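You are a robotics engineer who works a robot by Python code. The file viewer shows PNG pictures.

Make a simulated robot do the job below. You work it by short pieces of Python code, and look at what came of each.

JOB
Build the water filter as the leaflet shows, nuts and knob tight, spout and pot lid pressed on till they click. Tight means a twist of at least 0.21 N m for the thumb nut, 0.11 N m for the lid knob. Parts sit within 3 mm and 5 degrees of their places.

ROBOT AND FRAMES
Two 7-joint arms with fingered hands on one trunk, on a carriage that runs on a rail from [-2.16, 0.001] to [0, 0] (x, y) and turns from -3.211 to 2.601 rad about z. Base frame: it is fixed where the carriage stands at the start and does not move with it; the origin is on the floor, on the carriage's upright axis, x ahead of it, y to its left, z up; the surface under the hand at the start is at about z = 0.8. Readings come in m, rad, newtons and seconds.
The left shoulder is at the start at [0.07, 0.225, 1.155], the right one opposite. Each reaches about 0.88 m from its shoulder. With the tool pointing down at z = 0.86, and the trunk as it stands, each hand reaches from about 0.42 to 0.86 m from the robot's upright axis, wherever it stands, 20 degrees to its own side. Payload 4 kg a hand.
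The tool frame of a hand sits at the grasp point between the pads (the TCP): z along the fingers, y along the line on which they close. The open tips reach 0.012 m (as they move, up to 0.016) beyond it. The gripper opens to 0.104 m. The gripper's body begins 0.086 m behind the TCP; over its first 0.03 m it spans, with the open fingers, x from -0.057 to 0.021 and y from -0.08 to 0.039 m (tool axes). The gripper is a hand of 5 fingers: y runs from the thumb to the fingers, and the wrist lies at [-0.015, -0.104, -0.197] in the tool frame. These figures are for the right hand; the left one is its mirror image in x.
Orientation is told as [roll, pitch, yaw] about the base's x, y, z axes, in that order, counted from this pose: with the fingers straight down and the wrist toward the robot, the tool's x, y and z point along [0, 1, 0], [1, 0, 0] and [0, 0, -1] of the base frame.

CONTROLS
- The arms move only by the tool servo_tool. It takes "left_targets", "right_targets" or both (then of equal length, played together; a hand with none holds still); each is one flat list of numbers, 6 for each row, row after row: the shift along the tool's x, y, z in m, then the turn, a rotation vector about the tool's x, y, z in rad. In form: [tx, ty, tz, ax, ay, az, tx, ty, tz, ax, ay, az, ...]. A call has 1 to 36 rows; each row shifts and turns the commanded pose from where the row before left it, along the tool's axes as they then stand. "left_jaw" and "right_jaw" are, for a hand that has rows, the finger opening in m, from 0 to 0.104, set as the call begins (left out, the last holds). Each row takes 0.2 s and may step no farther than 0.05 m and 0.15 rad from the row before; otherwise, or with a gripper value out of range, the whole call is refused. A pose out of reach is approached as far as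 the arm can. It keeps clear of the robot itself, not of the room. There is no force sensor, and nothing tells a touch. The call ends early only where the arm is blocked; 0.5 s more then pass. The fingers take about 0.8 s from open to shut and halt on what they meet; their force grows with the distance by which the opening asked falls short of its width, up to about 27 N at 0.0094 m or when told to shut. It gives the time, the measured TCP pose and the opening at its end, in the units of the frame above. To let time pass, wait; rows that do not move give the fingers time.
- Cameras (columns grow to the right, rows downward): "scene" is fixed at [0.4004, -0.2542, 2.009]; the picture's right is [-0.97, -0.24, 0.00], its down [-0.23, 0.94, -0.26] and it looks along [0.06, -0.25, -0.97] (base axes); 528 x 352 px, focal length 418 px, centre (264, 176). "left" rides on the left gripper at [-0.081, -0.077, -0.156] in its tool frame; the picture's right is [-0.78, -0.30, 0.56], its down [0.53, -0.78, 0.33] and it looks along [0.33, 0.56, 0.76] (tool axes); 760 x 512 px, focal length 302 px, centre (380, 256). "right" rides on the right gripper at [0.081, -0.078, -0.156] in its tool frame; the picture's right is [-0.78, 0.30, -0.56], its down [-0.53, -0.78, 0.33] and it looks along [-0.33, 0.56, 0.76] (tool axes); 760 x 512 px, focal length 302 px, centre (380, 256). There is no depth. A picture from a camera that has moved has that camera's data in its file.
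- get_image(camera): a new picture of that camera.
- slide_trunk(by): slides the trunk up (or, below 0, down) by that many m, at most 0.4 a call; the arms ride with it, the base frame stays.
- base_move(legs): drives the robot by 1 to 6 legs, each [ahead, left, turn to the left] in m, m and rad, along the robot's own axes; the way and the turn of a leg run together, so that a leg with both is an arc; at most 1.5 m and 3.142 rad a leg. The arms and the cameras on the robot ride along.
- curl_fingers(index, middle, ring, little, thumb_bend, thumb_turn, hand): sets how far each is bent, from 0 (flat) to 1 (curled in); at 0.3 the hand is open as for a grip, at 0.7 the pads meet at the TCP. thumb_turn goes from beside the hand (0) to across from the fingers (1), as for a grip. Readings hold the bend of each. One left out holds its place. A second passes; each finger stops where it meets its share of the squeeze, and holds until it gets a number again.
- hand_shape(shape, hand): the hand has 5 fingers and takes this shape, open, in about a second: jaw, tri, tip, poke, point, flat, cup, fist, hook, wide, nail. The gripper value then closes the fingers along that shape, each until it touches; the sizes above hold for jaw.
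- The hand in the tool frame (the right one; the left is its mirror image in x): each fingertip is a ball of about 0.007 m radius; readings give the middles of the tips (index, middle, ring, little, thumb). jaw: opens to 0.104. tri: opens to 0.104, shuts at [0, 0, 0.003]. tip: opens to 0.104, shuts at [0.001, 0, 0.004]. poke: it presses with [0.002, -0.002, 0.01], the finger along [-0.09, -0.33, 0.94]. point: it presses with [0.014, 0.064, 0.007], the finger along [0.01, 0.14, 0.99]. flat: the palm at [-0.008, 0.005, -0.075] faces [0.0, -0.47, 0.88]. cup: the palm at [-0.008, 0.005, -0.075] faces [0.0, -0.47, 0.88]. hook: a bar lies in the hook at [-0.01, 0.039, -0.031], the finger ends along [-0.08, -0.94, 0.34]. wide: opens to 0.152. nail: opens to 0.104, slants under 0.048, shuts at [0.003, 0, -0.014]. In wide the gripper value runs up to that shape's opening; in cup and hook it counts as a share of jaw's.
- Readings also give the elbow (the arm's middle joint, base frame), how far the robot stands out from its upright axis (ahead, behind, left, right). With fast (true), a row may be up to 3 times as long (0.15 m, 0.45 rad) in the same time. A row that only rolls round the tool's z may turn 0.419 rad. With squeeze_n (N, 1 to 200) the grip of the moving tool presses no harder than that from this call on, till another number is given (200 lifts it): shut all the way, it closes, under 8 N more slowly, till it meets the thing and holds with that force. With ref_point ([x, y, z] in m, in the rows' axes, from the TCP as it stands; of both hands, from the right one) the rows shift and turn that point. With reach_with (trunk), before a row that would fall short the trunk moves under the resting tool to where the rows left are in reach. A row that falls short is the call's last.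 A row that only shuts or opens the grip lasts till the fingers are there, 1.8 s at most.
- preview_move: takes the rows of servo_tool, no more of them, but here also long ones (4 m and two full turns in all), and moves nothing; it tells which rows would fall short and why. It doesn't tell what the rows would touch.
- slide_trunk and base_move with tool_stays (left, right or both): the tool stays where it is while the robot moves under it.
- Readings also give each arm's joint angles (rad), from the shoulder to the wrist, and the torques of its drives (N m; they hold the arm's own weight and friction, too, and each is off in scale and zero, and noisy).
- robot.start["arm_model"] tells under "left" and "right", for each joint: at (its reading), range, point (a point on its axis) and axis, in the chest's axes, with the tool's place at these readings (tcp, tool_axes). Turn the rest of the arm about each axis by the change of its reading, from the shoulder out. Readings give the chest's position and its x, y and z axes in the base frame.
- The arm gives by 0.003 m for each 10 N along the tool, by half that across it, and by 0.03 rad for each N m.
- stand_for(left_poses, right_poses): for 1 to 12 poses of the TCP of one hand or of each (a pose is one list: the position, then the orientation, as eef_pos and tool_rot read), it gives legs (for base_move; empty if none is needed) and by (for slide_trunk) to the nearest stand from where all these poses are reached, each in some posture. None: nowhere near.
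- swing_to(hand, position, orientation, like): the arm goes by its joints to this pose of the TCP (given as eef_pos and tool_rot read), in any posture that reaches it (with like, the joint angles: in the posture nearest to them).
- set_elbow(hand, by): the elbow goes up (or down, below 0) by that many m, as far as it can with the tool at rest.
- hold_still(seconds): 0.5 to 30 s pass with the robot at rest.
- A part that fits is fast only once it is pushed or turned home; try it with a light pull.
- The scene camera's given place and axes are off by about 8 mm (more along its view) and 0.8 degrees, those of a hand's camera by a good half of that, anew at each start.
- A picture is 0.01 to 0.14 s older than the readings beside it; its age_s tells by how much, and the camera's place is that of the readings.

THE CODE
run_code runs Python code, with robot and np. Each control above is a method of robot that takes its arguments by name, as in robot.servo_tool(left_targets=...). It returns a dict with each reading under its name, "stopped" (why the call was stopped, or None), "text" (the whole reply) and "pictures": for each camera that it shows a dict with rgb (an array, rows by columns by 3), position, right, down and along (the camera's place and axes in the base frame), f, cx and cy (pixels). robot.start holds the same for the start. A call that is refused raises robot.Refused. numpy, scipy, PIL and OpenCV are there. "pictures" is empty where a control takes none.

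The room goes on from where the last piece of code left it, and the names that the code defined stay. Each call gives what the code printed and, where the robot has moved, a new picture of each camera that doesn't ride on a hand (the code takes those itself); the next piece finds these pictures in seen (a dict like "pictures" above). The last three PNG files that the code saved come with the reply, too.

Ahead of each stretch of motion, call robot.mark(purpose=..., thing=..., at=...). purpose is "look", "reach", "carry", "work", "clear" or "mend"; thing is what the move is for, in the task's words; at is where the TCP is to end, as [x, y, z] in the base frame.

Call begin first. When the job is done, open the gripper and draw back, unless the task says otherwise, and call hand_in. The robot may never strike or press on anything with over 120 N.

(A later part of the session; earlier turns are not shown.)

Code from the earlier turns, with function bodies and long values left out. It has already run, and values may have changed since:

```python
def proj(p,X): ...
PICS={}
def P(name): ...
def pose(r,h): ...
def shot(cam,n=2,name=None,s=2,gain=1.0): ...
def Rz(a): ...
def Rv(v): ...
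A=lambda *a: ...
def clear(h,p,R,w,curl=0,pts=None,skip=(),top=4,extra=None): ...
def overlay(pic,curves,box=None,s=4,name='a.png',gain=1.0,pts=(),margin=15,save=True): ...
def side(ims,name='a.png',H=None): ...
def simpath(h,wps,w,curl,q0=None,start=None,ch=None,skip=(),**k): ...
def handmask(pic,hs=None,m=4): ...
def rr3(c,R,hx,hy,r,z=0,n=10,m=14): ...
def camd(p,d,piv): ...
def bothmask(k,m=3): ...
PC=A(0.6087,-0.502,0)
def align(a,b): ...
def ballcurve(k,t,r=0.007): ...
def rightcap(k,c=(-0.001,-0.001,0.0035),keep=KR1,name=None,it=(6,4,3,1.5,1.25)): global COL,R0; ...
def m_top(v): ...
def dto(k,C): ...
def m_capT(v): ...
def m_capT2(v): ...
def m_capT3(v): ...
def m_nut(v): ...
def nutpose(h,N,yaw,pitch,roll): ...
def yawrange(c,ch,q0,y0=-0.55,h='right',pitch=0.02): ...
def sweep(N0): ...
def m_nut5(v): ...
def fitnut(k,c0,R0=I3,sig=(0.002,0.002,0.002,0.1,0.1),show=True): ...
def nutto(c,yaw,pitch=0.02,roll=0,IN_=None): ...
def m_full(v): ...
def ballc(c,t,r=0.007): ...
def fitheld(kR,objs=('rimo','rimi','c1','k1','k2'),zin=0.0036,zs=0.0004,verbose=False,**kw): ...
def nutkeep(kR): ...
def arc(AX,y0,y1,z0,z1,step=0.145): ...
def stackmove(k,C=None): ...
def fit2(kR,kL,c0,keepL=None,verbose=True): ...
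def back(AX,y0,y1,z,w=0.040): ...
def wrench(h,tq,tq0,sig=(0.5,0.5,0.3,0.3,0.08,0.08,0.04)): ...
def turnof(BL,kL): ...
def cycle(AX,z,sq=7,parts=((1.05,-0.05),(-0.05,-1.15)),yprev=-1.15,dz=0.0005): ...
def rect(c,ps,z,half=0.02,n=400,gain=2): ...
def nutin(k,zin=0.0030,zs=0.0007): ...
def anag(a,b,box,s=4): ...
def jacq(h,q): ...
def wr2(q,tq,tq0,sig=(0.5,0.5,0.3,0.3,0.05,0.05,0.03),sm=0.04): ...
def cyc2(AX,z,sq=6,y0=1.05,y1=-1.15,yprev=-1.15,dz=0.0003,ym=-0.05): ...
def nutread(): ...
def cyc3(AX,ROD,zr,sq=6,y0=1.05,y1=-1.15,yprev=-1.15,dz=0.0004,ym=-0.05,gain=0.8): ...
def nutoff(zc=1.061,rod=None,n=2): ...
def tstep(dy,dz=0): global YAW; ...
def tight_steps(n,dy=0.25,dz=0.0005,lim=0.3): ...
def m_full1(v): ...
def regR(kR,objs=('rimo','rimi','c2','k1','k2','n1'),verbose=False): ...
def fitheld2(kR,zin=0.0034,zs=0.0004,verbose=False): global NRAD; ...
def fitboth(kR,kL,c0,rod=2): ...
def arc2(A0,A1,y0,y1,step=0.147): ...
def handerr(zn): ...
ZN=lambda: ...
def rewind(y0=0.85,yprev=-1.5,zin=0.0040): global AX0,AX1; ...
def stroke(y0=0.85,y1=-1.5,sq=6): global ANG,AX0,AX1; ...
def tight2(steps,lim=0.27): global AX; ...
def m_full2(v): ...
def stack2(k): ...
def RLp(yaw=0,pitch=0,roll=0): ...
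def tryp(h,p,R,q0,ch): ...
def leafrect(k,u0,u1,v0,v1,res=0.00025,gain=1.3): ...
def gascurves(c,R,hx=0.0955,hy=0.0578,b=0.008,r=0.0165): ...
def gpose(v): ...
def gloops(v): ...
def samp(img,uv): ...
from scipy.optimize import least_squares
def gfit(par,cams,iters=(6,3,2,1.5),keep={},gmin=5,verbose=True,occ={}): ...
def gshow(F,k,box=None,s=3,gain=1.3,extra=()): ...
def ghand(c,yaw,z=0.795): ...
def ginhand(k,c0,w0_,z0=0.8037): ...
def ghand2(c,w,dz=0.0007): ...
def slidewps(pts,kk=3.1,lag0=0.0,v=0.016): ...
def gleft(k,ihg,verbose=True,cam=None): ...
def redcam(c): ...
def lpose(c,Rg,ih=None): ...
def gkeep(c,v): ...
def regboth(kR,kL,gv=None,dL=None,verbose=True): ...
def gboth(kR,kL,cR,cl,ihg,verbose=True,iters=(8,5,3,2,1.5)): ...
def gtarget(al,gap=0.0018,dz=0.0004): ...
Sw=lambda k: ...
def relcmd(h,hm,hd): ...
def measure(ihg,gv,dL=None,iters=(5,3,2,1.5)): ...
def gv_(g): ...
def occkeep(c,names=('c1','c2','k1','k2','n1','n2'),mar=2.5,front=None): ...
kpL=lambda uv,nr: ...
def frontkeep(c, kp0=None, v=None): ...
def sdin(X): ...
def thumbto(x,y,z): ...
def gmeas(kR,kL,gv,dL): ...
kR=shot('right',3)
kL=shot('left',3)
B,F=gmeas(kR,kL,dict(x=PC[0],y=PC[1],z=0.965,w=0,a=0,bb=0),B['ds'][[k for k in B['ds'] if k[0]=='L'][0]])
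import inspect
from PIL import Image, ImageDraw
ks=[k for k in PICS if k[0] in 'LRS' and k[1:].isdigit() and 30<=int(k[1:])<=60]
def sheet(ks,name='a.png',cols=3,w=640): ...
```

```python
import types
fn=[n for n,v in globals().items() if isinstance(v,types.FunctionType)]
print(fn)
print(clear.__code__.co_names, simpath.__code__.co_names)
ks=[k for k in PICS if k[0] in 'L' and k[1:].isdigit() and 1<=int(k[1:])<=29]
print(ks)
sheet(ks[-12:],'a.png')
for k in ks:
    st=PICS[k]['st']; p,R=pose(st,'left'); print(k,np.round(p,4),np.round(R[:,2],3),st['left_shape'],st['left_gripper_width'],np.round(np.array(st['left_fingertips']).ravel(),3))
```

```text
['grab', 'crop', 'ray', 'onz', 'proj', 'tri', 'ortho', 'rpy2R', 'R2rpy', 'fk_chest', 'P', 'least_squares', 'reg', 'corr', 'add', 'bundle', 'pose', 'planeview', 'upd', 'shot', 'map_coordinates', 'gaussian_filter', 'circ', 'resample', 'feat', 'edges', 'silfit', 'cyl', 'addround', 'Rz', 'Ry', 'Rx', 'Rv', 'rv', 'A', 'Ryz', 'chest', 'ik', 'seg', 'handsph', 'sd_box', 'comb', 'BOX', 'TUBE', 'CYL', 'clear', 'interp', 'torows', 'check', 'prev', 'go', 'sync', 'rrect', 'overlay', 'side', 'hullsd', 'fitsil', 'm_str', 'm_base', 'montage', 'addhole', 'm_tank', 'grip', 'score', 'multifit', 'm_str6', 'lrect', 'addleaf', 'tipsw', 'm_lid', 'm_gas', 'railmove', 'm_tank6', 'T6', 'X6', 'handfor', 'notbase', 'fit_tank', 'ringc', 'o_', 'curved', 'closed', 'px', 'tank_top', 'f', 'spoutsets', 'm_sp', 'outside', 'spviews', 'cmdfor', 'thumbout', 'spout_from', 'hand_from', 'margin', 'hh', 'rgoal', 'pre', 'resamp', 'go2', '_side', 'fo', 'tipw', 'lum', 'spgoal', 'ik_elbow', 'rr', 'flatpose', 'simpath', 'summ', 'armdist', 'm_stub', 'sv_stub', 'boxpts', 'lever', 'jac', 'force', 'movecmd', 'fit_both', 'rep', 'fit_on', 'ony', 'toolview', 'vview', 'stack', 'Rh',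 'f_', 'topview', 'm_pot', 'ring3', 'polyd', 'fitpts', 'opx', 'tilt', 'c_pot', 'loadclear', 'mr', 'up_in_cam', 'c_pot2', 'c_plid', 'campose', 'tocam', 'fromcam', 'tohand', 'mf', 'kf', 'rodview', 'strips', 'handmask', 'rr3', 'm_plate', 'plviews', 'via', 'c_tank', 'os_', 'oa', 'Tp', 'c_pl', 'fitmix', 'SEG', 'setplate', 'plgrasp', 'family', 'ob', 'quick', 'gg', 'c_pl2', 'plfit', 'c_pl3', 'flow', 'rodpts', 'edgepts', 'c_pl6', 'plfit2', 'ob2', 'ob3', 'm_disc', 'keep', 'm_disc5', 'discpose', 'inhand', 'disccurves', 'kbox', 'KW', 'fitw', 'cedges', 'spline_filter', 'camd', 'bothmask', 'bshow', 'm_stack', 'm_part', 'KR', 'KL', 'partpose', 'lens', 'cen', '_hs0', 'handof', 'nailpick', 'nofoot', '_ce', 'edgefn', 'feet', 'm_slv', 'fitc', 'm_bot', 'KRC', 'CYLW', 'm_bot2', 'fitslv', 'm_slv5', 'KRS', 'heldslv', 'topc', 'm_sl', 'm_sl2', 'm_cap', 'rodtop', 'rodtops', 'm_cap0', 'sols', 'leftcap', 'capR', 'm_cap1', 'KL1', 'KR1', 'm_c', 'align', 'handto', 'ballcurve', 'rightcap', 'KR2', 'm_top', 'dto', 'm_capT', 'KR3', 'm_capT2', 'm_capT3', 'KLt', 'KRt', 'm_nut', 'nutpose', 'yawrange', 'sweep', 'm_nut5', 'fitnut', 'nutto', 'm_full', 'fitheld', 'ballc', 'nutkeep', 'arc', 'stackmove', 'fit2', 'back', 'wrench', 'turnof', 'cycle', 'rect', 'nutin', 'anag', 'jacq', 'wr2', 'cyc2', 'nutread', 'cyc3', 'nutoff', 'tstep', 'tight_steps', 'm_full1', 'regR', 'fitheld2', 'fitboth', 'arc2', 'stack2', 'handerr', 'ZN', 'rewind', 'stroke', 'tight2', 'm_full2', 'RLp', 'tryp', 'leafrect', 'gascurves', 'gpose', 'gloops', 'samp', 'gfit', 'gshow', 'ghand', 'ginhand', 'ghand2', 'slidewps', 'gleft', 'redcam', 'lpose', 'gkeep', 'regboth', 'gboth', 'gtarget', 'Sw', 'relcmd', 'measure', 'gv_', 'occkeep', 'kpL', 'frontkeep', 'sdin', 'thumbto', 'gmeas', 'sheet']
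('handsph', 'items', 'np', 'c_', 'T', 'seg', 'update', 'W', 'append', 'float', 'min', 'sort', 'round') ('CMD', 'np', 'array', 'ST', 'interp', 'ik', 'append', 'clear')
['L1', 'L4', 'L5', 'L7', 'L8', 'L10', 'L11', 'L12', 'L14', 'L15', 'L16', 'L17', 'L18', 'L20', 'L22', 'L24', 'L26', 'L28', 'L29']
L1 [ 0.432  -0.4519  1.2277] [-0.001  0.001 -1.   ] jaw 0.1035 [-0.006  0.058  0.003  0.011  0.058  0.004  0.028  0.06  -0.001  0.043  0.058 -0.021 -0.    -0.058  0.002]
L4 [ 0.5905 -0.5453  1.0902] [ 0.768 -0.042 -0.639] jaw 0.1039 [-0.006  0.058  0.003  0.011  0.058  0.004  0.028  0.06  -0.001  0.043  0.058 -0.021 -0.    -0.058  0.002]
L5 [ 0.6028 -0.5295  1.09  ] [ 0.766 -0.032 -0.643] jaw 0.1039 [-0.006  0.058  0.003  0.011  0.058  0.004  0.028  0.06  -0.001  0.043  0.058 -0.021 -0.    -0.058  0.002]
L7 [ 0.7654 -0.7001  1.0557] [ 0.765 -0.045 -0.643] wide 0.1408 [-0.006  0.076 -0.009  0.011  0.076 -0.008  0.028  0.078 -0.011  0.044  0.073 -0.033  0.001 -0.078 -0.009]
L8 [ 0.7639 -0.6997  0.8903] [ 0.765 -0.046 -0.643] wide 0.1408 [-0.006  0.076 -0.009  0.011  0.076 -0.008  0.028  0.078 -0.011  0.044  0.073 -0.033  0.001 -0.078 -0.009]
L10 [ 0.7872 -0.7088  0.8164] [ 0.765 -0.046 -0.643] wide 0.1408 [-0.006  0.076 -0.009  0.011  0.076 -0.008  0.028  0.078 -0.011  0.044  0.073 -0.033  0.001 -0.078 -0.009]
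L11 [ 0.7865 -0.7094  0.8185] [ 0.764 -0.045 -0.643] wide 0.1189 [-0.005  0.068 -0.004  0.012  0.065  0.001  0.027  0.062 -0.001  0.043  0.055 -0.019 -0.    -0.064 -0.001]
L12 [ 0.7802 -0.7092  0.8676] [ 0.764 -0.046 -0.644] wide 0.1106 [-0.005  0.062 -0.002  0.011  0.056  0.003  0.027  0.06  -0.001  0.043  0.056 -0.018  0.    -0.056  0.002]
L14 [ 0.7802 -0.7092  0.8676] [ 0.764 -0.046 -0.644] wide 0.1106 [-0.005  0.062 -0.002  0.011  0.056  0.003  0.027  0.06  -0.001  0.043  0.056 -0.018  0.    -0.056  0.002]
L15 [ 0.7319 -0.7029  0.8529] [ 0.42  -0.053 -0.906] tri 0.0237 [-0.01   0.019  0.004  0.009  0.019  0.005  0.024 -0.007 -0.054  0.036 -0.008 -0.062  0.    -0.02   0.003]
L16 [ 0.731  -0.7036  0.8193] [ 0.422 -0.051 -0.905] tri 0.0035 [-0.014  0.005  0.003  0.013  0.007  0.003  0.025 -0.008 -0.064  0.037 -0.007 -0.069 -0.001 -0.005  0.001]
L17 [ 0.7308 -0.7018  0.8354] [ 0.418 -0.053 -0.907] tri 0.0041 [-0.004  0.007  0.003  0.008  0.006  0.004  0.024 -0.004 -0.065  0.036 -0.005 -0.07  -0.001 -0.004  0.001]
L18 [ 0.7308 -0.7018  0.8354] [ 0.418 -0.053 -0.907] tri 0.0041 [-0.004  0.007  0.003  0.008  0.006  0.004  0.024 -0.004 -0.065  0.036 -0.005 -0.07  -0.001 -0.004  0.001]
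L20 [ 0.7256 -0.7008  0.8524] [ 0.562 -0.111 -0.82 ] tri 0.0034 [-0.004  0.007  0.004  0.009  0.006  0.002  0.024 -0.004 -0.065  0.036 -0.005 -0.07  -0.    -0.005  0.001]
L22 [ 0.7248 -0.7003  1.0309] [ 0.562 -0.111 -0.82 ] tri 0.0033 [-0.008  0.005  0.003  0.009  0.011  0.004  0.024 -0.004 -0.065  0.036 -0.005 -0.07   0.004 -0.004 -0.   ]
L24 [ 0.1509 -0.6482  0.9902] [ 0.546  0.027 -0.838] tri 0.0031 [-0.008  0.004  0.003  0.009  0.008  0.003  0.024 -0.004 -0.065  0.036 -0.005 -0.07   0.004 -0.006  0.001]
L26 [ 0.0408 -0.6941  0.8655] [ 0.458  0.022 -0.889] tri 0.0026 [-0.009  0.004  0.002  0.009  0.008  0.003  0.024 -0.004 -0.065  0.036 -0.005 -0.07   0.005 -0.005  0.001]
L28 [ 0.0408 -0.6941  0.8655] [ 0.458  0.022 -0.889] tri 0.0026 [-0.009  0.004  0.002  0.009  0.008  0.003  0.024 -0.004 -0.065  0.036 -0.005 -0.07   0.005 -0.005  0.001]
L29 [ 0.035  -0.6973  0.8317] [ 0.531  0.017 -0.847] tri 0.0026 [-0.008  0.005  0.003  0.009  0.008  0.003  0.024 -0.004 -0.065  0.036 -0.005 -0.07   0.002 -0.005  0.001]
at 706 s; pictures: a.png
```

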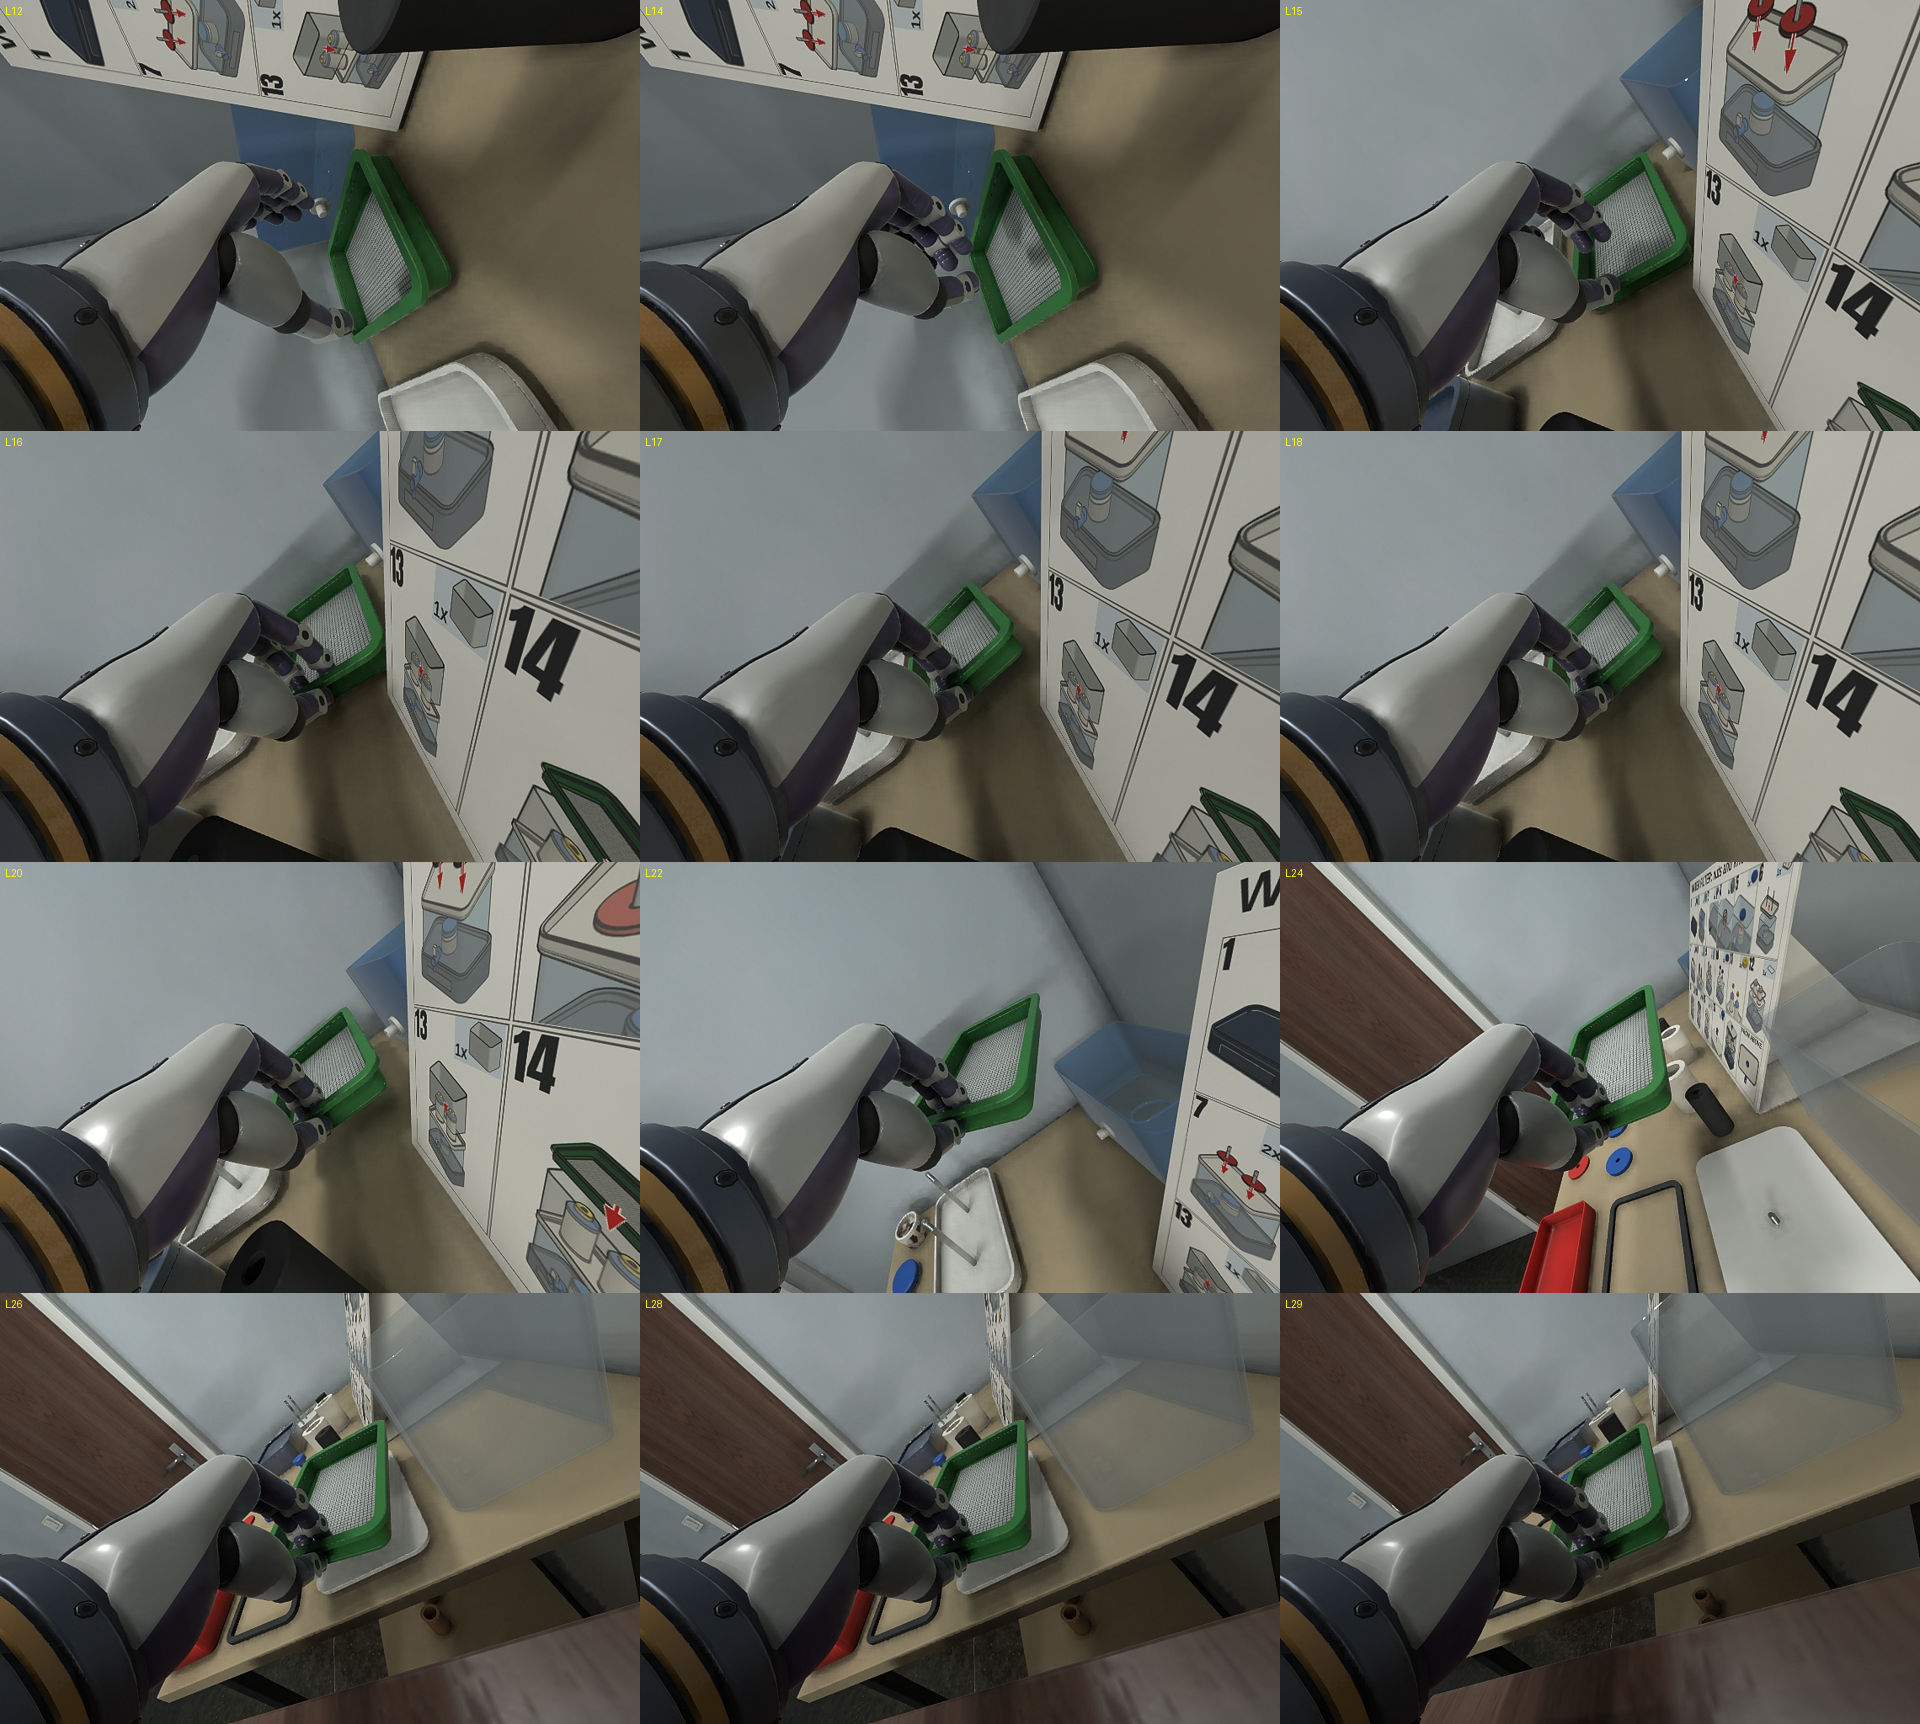

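```python
def tankc(c,yaw=0,hx=0.095,hy=0.057,r=0.018,h=0.125,R=None):
    R=Rz(yaw) if R is None else R
    return [rr3(A(c),R,hx,hy,r,0),rr3(A(c),R,hx,hy,r,h)]
cv=tankc([0.166,-0.845,0.801])
def stretch(im,lo=1,hi=99):
    a=np.asarray(im).astype(float); l,h=np.percentile(a,[lo,hi]); return Image.fromarray(np.clip((a-l)/(h-l)*255,0,255).astype(np.uint8))
def cropk(k,box,s=4,st=True):
    a=np.clip(PICS[k]['rgb'],0,255).astype(np.uint8); im=Image.fromarray(a).crop(box); im=im.resize((int(im.size[0]*s),int(im.size[1]*s)),Image.BICUBIC)
    return stretch(im) if st else im
# which pictures see the upper tank
vis=[]
for k,p in PICS.items():
    if k[0]=='S': continue
    X=np.vstack(cv); d=(X-A(p['position']))@A(p['along'])
    if d.min()<0.05: continue
    uv=proj(p,X); fr=((uv[:,0]>0)&(uv[:,0]<760)&(uv[:,1]>0)&(uv[:,1]<512)).mean()
    if fr>0.7 and d.mean()<0.45: vis.append((k,round(fr,2),round(d.mean(),2)))
print(vis)
cropk('S406',(345,55,450,145),12).save('a.png')
overlay(PICS['S406'],cv,box=(345,55,450,145),s=12,name='b.png',gain=1.5)
```

```text
Traceback (most recent call last):
  File "code364", line 15, in <module>
    X=np.vstack(cv); d=(X-A(p['position']))@A(p['along'])
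                       ~~~~~~~~~~~~~~~~~~~~^~~~~~~~~~~~~~
ValueError: matmul: Input operand 1 has a mismatch in its core dimension 0, with gufunc signature (n?,k),(k,m?)->(n?,m?) (size 1 is different from 3)
at 706 s; pictures: none, as the robot has not moved
```

```python
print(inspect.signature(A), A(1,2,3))
N=np.array
def tankc(c,yaw=0,hx=0.095,hy=0.057,r=0.018,h=0.125,R=None):
    R=Rz(yaw) if R is None else R
    return [rr3(N(c),R,hx,hy,r,0),rr3(N(c),R,hx,hy,r,h)]
cv=tankc([0.166,-0.845,0.801]); print(cv[0].shape)
vis=[]
for k,p in PICS.items():
    if k[0]=='S': continue
    X=np.vstack(cv); d=(X-N(p['position']))@N(p['along'])
    if d.min()<0.05: continue
    uv=proj(p,X); fr=((uv[:,0]>0)&(uv[:,0]<760)&(uv[:,1]>0)&(uv[:,1]<512)).mean()
    if fr>0.7 and d.mean()<0.45: vis.append((k,round(float(fr),2),round(float(d.mean()),2)))
print(vis)
cropk('S406',(345,55,450,145),12).save('a.png')
overlay(PICS['S406'],cv,box=(345,55,450,145),s=12,name='b.png',gain=1.5)
```

```text
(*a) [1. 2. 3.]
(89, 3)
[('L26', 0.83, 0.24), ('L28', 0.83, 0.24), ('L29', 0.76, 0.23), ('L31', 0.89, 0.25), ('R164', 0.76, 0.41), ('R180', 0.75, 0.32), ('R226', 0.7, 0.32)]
at 706 s; pictures: a.png, b.png
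```

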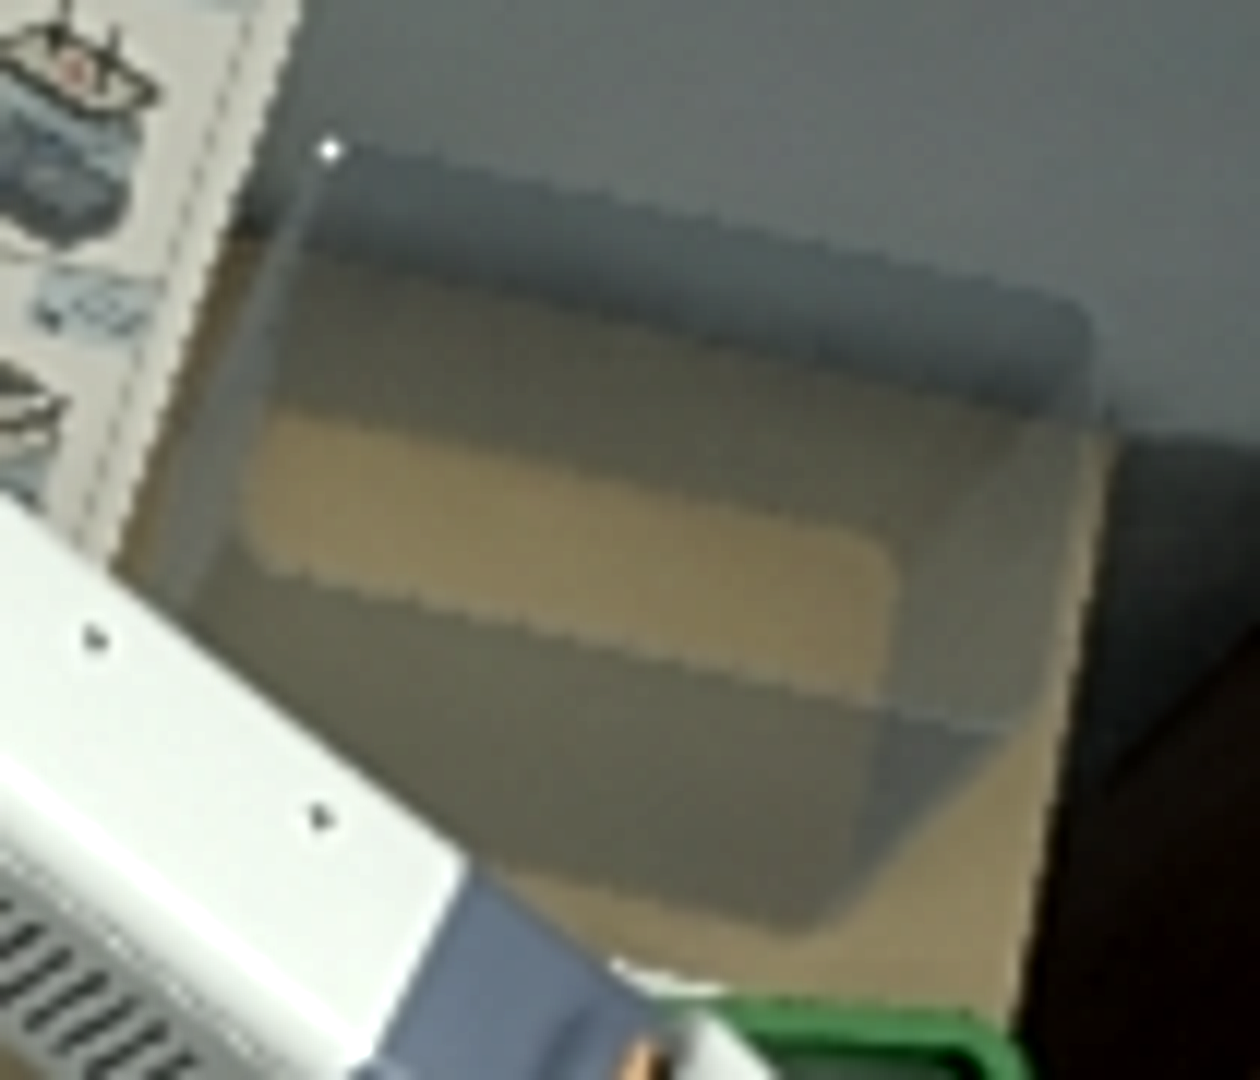

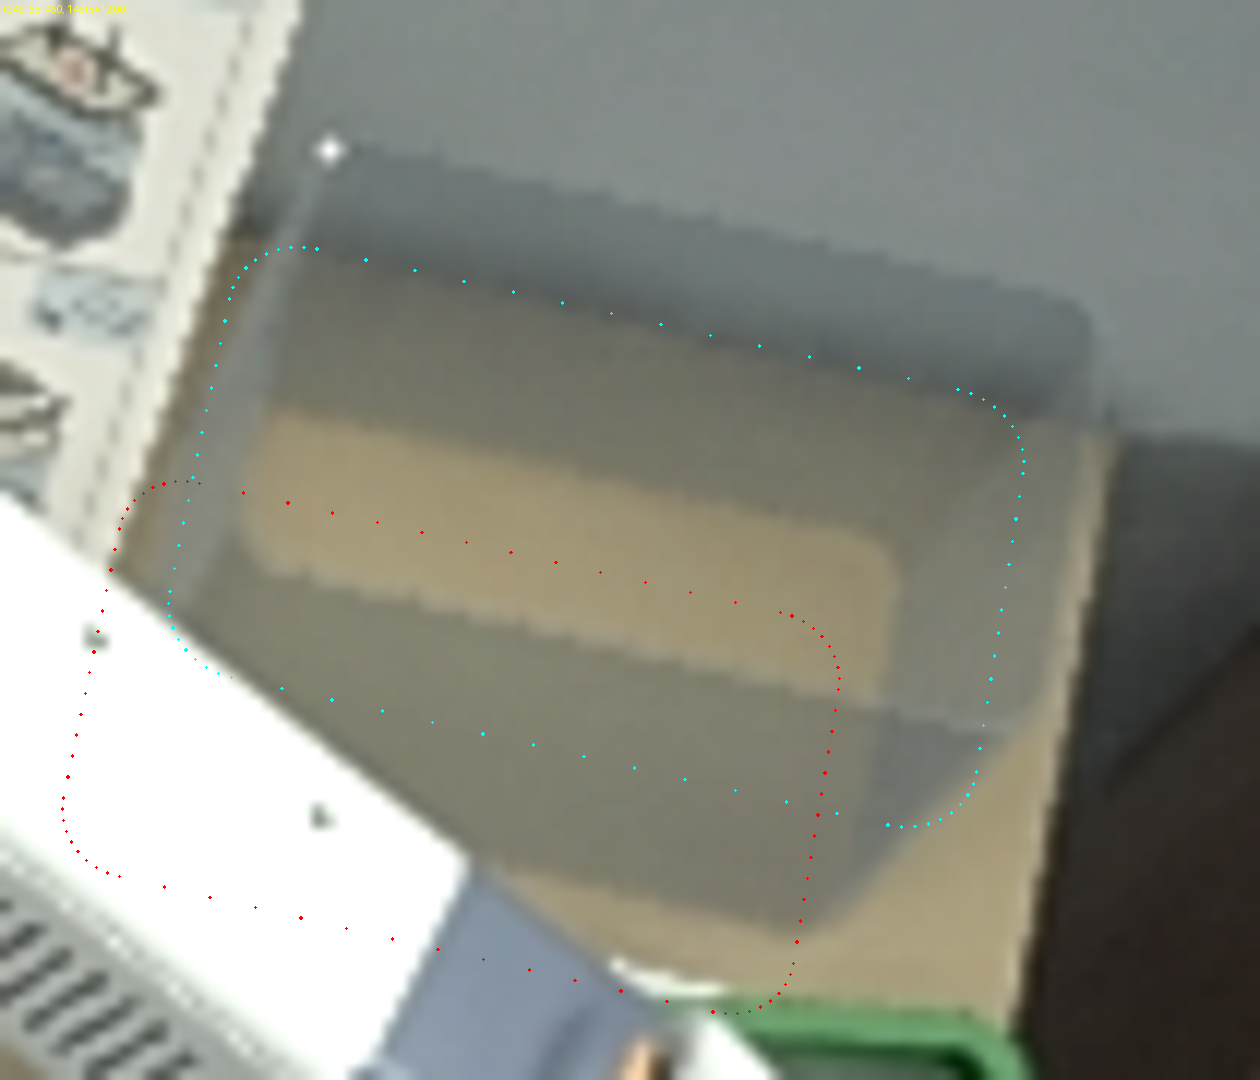

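```python
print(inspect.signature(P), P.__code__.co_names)
print(PICS['S406']['position'],PICS['S406']['along'], PICS['S406']['raw'] if not isinstance(PICS['S406']['raw'],dict) else {k:v for k,v in PICS['S406']['raw'].items() if k!='rgb'})
ims=[]
for k in ['L28','L31','R164','R180','R226','R368']:
    ims.append(overlay(PICS[k],cv,box=(0,0,760,512),s=1.25,save=False,gain=1.5))
S=Image.new('RGB',(950*2,640*3))
for i,im in enumerate(ims): S.paste(im,((i%2)*950,(i//2)*640))
S.save('a.png')
```

```text
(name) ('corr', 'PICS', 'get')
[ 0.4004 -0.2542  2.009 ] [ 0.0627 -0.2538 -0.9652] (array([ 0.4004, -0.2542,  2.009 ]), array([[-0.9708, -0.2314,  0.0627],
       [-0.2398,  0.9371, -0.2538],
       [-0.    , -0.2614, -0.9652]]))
at 706 s; pictures: a.png
```

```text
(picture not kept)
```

```python
ims=[overlay(P('L31'),cv,box=(410,0,760,300),s=2.8,save=False,gain=1.5),
     overlay(P('R368'),cv,box=(290,290,480,500),s=4,save=False,gain=1.5)]
side(ims,'a.png',H=840)
cropk('L31',(410,0,760,300),5).save('b.png')
overlay(P('S406'),cv,box=(345,55,450,145),s=10,name='c.png',gain=1.5)
```

```text
at 706 s; pictures: a.png, b.png, c.png
```

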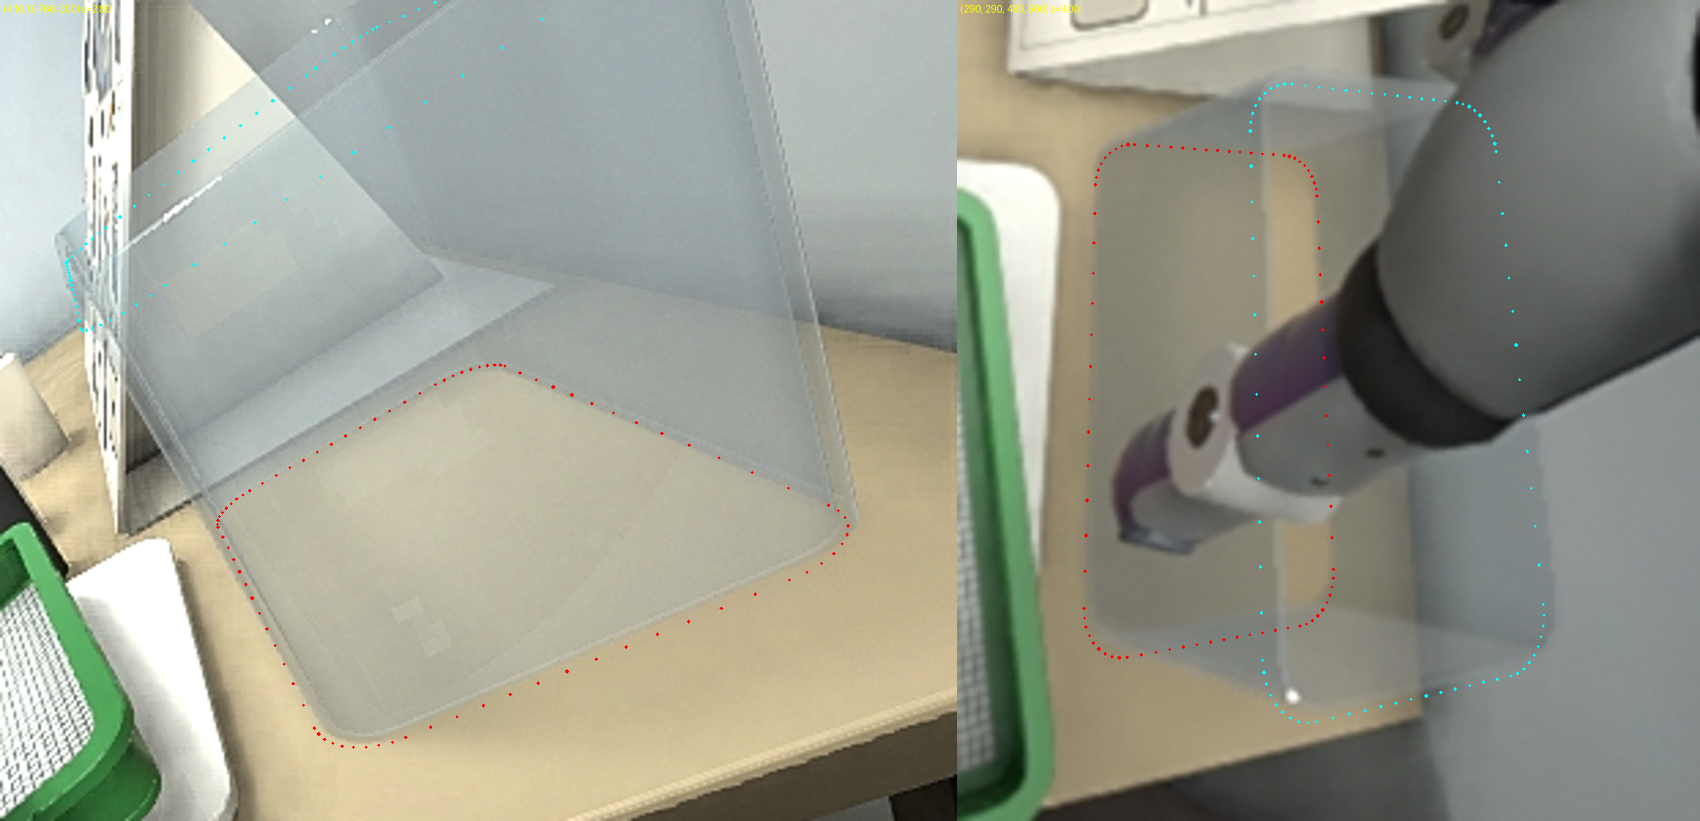

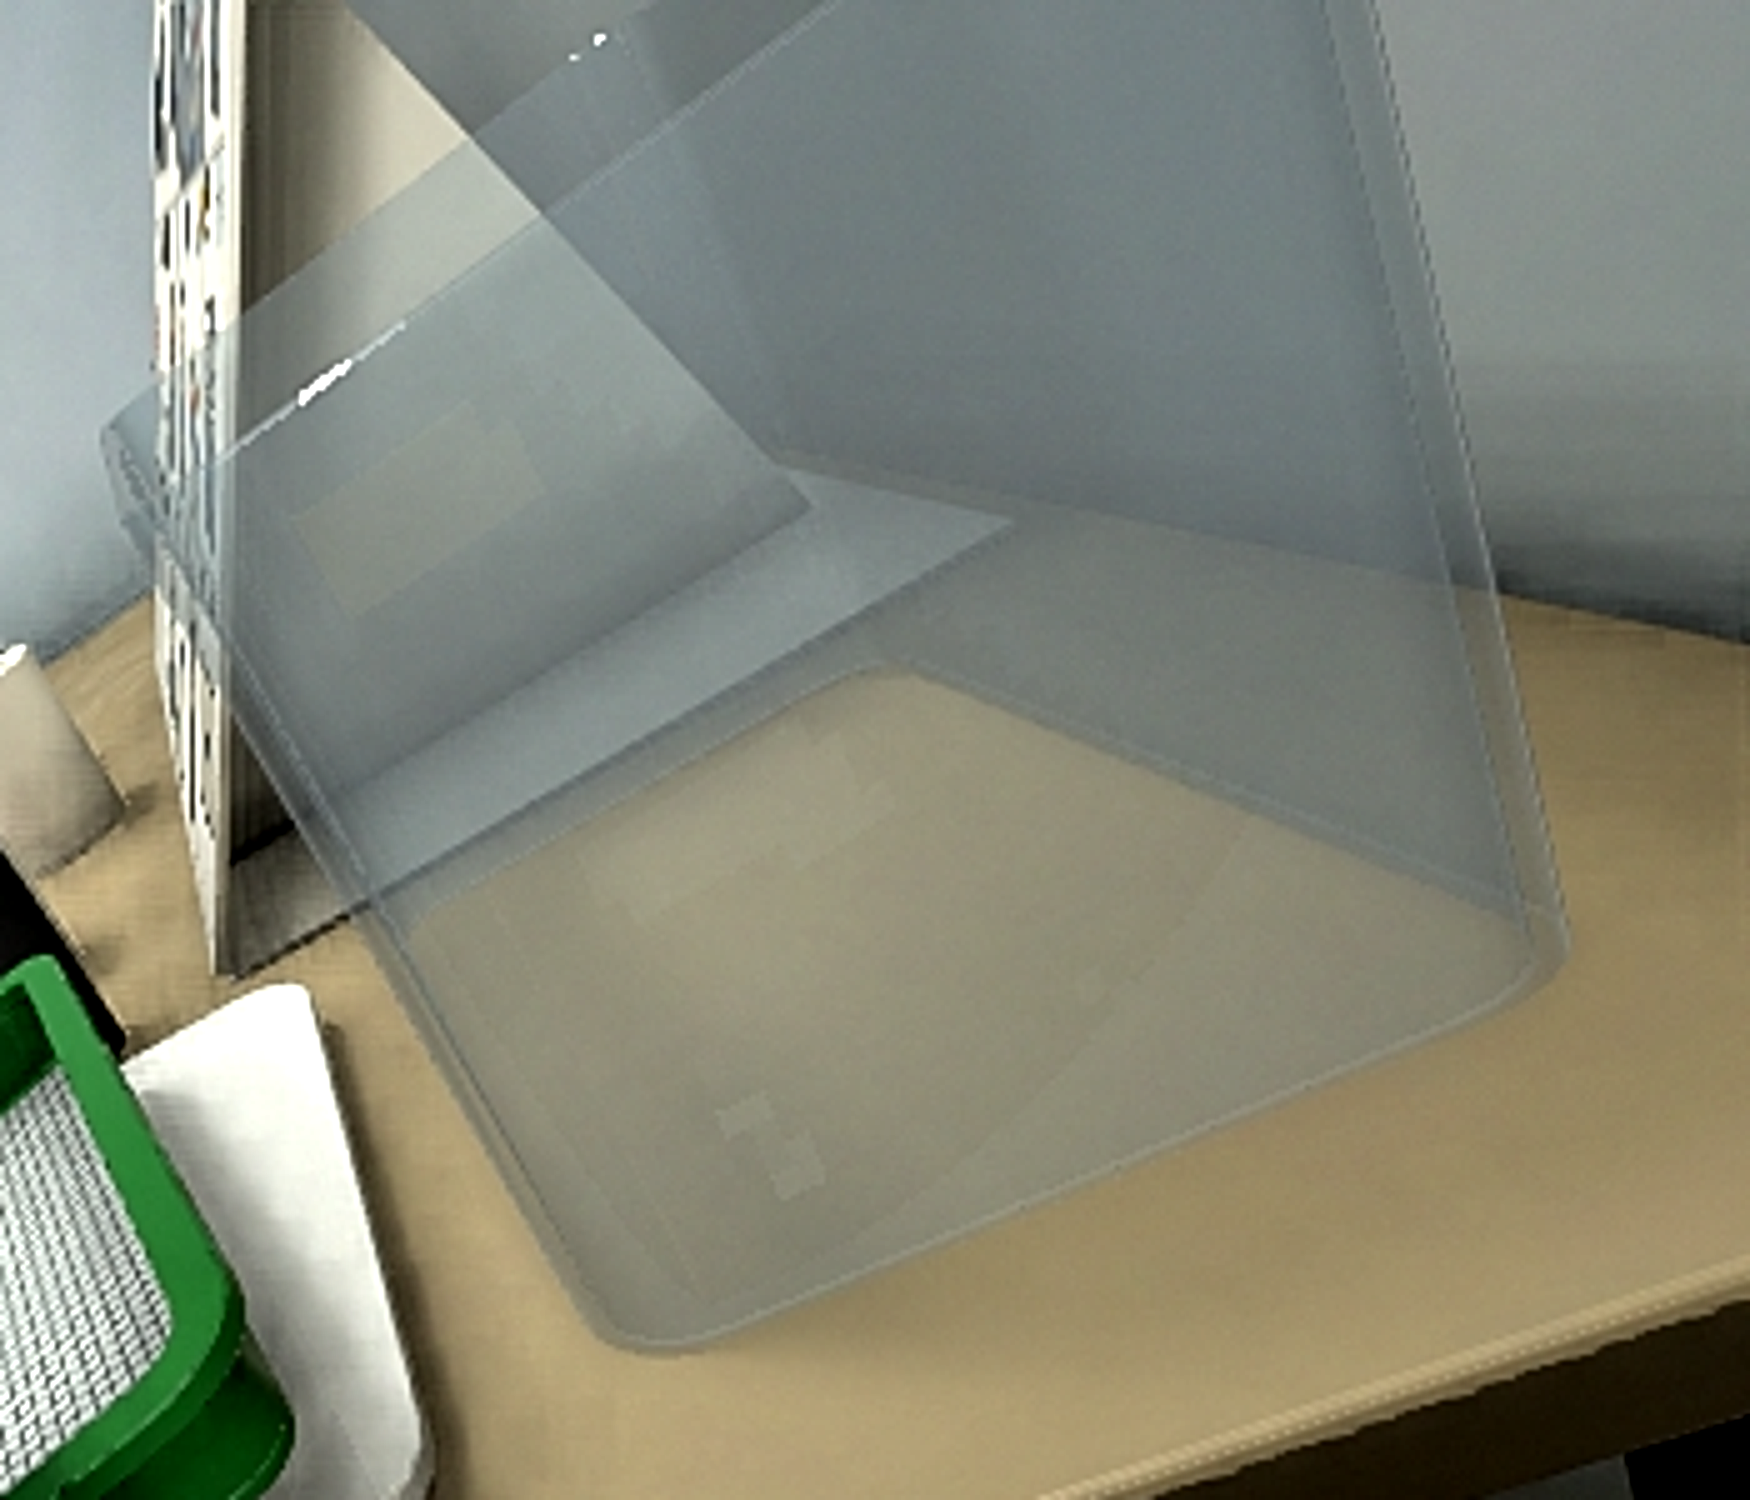

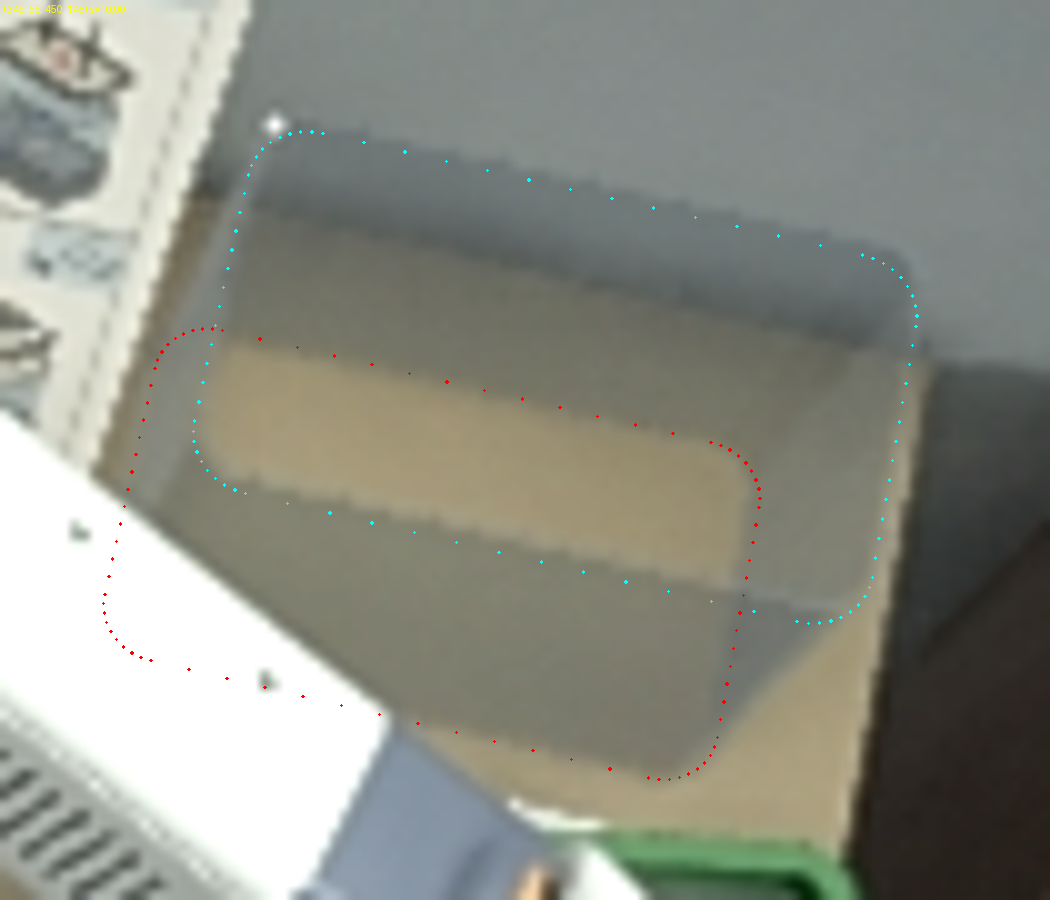

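```python
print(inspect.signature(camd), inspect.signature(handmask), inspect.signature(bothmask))
from scipy.spatial import ConvexHull
from scipy.ndimage import gaussian_filter as gf, map_coordinates as mc
def rloop(hx,hy,r,nx=30,ny=18,nc=6):
    pts=[];tan=[]
    for (sx,sy,a0) in [(1,1,0),(-1,1,np.pi/2),(-1,-1,np.pi),(1,-1,1.5*np.pi)]:
        c=N([sx*(hx-r),sy*(hy-r)])
        for a in a0+(np.arange(nc)+0.5)/nc*np.pi/2:
            pts.append(c+r*N([np.cos(a),np.sin(a)])); tan.append([-np.sin(a),np.cos(a)])
        a=a0+np.pi/2; p0=c+r*N([np.cos(a),np.sin(a)]); t=N([-np.sin(a),np.cos(a)])
        L,n=(2*(hx-r),nx) if abs(t[0])>0.5 else (2*(hy-r),ny)
        for s in (np.arange(n)+0.5)/n: pts.append(p0+t*L*s); tan.append(t)
    return N(pts),N(tan)
TK=dict(hx=0.095,hy=0.057,r=0.018,h=0.131,t=0.0025)
def tkpose(v): return N([v['x'],v['y'],v['z']]), Rz(v['yaw'])@Rv(N([v['rx'],v['ry'],0.]))
def tkpts(v,cam,sel=None):
    """points, tangents, kind; sel freezes the choice"""
    c,R=tkpose(v); cp=R.T@(N(cam['position'])-c)
    o,t=rloop(v['hx'],v['hy'],v['r']); nrm=np.c_[t[:,1],-t[:,0]]
    if sel is None:
        facing=((cp[:2]-o)*nrm).sum(1)>0
        sel=dict(facing=facing,above=cp[2]>v['h'],below=cp[2]<0)
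    facing=sel['facing']; X=[];T=[];K=[]
    for z,name,seen in [(0,'b',sel['below']),(v['h'],'t',sel['above'])]:
        # loop whose face is seen: far side is outline; loop whose face is hidden: near side is outline
        hull=~facing if seen else facing
        off=np.where(hull,0,v['t']*0.6)
        X.append(np.c_[o-nrm*off[:,None],np.full(len(o),z)]); T.append(np.c_[t,np.zeros(len(o))]); K+= [name+('o' if q else 'i') for q in hull]
    # vertical silhouettes
    oo,tt=rloop(v['hx'],v['hy'],v['r'],2,2,60); ang=np.arctan2(*(oo-cp[:2])[:,::-1].T); a0=np.arctan2(-cp[1],-cp[0]); da=(ang-a0+np.pi)%(2*np.pi)-np.pi
    inside=abs(cp[0])<v['hx'] and abs(cp[1])<v['hy']
    for i in [da.argmin(),da.argmax()]:
        zz=np.linspace(0.05,0.95,30)*v['h']; X.append(np.c_[np.tile(oo[i],(30,1)),zz]); T.append(np.tile([0,0,1.],(30,1))); K+=['x' if inside else 'v']*30
    X=np.vstack(X)@R.T+c; T=np.vstack(T)@R.T
    return X,T,N(K),sel
def cadj(cam,d,piv):
    R=Rv(d[3:]); c=dict(cam); c['position']=R@(N(cam['position'])-piv)+piv+d[:3]
    for a in ('right','down','along'): c[a]=R@N(cam[a])
    return c
_sm={}
def smooth(k,s=0.7):
    if (k,s) not in _sm: _sm[(k,s)]=np.stack([gf(PICS[k]['rgb'][...,i].astype(float),s) for i in range(3)],-1)
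    return _sm[(k,s)]
def findedge(k,uv,n,rng,gmin=1.2,sig=0.7):
    im=smooth(k,sig); s=np.arange(-rng-0.5,rng+0.51,0.25); t=np.c_[-n[:,1],n[:,0]]
    prof=0
    for a in (-1.5,-0.75,0,0.75,1.5):
        q=uv[:,None,:]+s[None,:,None]*n[:,None,:]+a*t[:,None,:]
        prof=prof+np.stack([mc(im[...,i],[q[...,1]-0.0,q[...,0]-0.0],order=1,mode='nearest') for i in range(3)],-1)/5
    g=np.linalg.norm(prof[:,4:]-prof[:,:-4],axis=2); ss=s[2:-2]
    w=np.minimum(g,25)*np.exp(-0.5*(ss/(rng*0.9))**2)+1e-3*g
    pk=np.zeros_like(g,bool); pk[:,1:-1]=(g[:,1:-1]>=g[:,:-2])&(g[:,1:-1]>=g[:,2:])
    j=np.where(pk,w,-1).argmax(1); i=np.arange(len(uv)); ok=pk[i,j]&(g[i,j]>gmin)
    j=np.clip(j,1,len(ss)-2); a,b,c=g[i,j-1],g[i,j],g[i,j+1]; den=a-2*b+c; dj=np.where(np.abs(den)>1e-9,0.5*(a-c)/np.where(den==0,1,den),0).clip(-1,1)
    return ss[j]+dj*0.25,ok,g[i,j]
def efit(ptsf,par,cams,iters=(6,4,3,2,1.5),keep={},cs=None,wk={'bi':0.5,'ti':0.5},gmin=2.0,verbose=True,piv=None):
    names=[n for n in par if par[n][1]>0]; v0={n:par[n][0] for n in par}; ks=list(cams)
    cs=cs or {}; cks=[k for k in ks if k in cs]
    x=np.r_[[v0[n] for n in names],np.zeros(6*len(cks))]
    piv=N([v0['x'],v0['y'],v0['z']]) if piv is None else piv
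    def un(x):
        v=dict(v0); v.update(zip(names,x[:len(names)])); C=dict(cams)
        for i,k in enumerate(cks): C[k]=cadj(cams[k],x[len(names)+6*i:len(names)+6*i+6],piv)
        return v,C
    for rng in iters:
        v,C=un(x); obs={}
        for k in ks:
            X,T,K,sel=ptsf(v,C[k]); uv=proj(C[k],X); d=proj(C[k],X+1e-4*T)-uv; d/=np.linalg.norm(d,axis=1)[:,None]+1e-12; n=np.c_[-d[:,1],d[:,0]]
            Hh,Ww=PICS[k]['rgb'].shape[:2]
            m=(uv[:,0]>3)&(uv[:,0]<Ww-4)&(uv[:,1]>3)&(uv[:,1]<Hh-4)&(K!='x')&(((X-N(C[k]['position']))@N(C[k]['along']))>0.02)
            if k in keep: m&=keep[k](X,uv,K)
            s,ok,g=findedge(k,uv,n,rng if k[0]!='S' else min(rng,2.5),gmin); m&=ok
            obs[k]=dict(sel=sel,m=m,q=uv+s[:,None]*n,n=n,w=N([wk.get(q,1.) for q in K]),K=K)
        def res(x,parts=False):
            v,C=un(x); out={}
            for k in ks:
                o=obs[k]; X=ptsf(v,C[k],o['sel'])[0]; e=((proj(C[k],X)-o['q'])*o['n']).sum(1)[o['m']]; out[k]=e
            if parts: return out
            r=[obs[k]['w'][obs[k]['m']]*np.sign(out[k])*np.sqrt(np.log1p((out[k]/max(0.4,rng/6))**2))*0.7 for k in ks]
            r.append(N([(x[i]-v0[n])/par[n][1] for i,n in enumerate(names)]))
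            for i,k in enumerate(cks): r.append(x[len(names)+6*i:len(names)+6*i+6]/np.repeat(cs[k],3))
            return np.concatenate(r)
        so=least_squares(res,x,x_scale=1e-3,max_nfev=12,diff_step=None); x=so.x
    v,C=un(x); sd=np.sqrt(np.diag(np.linalg.pinv(so.jac.T@so.jac)))
    if verbose:
        print(' '.join(f'{n}={v[n]:.4f}({sd[i]*1e3:.1f})' for i,n in enumerate(names)))
        e=res(x,True); print({k:(len(e[k]),round(float(np.median(np.abs(e[k]))),2) if len(e[k]) else None) for k in ks})
        for i,k in enumerate(cks): print(k,np.round(x[len(names)+6*i:len(names)+6*i+6],4))
    return dict(v=v,C=C,obs=obs,ptsf=ptsf,sd=dict(zip(names,sd)))
def eshow(B,k,box=None,s=4,gain=1.4,extra=()):
    X=B['ptsf'](B['v'],B['C'][k])[0]; uv=proj(B['C'][k],X); o=B['obs'][k]; Hh,Ww=PICS[k]['rgb'].shape[:2]
    if box is None:
        box=(int(max(0,uv[:,0].min()-12)),int(max(0,uv[:,1].min()-12)),int(min(Ww,uv[:,0].max()+12)),int(min(Hh,uv[:,1].max()+12)))
    a=np.clip(PICS[k]['rgb']*gain,0,255).astype(np.uint8); im=Image.fromarray(a).crop(box); im=im.resize((int(im.size[0]*s),int(im.size[1]*s)),Image.BICUBIC); d=ImageDraw.Draw(im)
    f=lambda p:((p[0]+0.5-box[0])*s,(p[1]+0.5-box[1])*s)
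    for p in uv: x_,y_=f(p); d.ellipse([x_-1,y_-1,x_+1,y_+1],fill=(255,0,0))
    for p in o['q'][o['m']]: x_,y_=f(p); d.ellipse([x_-1,y_-1,x_+1,y_+1],fill=(0,255,0))
    for cvv in extra:
        for p in proj(B['C'][k],cvv): x_,y_=f(p); d.ellipse([x_-1,y_-1,x_+1,y_+1],fill=(0,200,255))
    d.text((3,3),k+str(box),fill=(255,255,0)); return im
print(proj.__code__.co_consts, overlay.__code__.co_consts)
```

```text
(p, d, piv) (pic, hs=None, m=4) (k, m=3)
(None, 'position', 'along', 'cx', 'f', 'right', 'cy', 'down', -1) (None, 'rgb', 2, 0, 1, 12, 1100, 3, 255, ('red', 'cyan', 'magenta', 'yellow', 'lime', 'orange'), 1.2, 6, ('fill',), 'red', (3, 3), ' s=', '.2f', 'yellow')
at 706 s; pictures: none, as the robot has not moved
```

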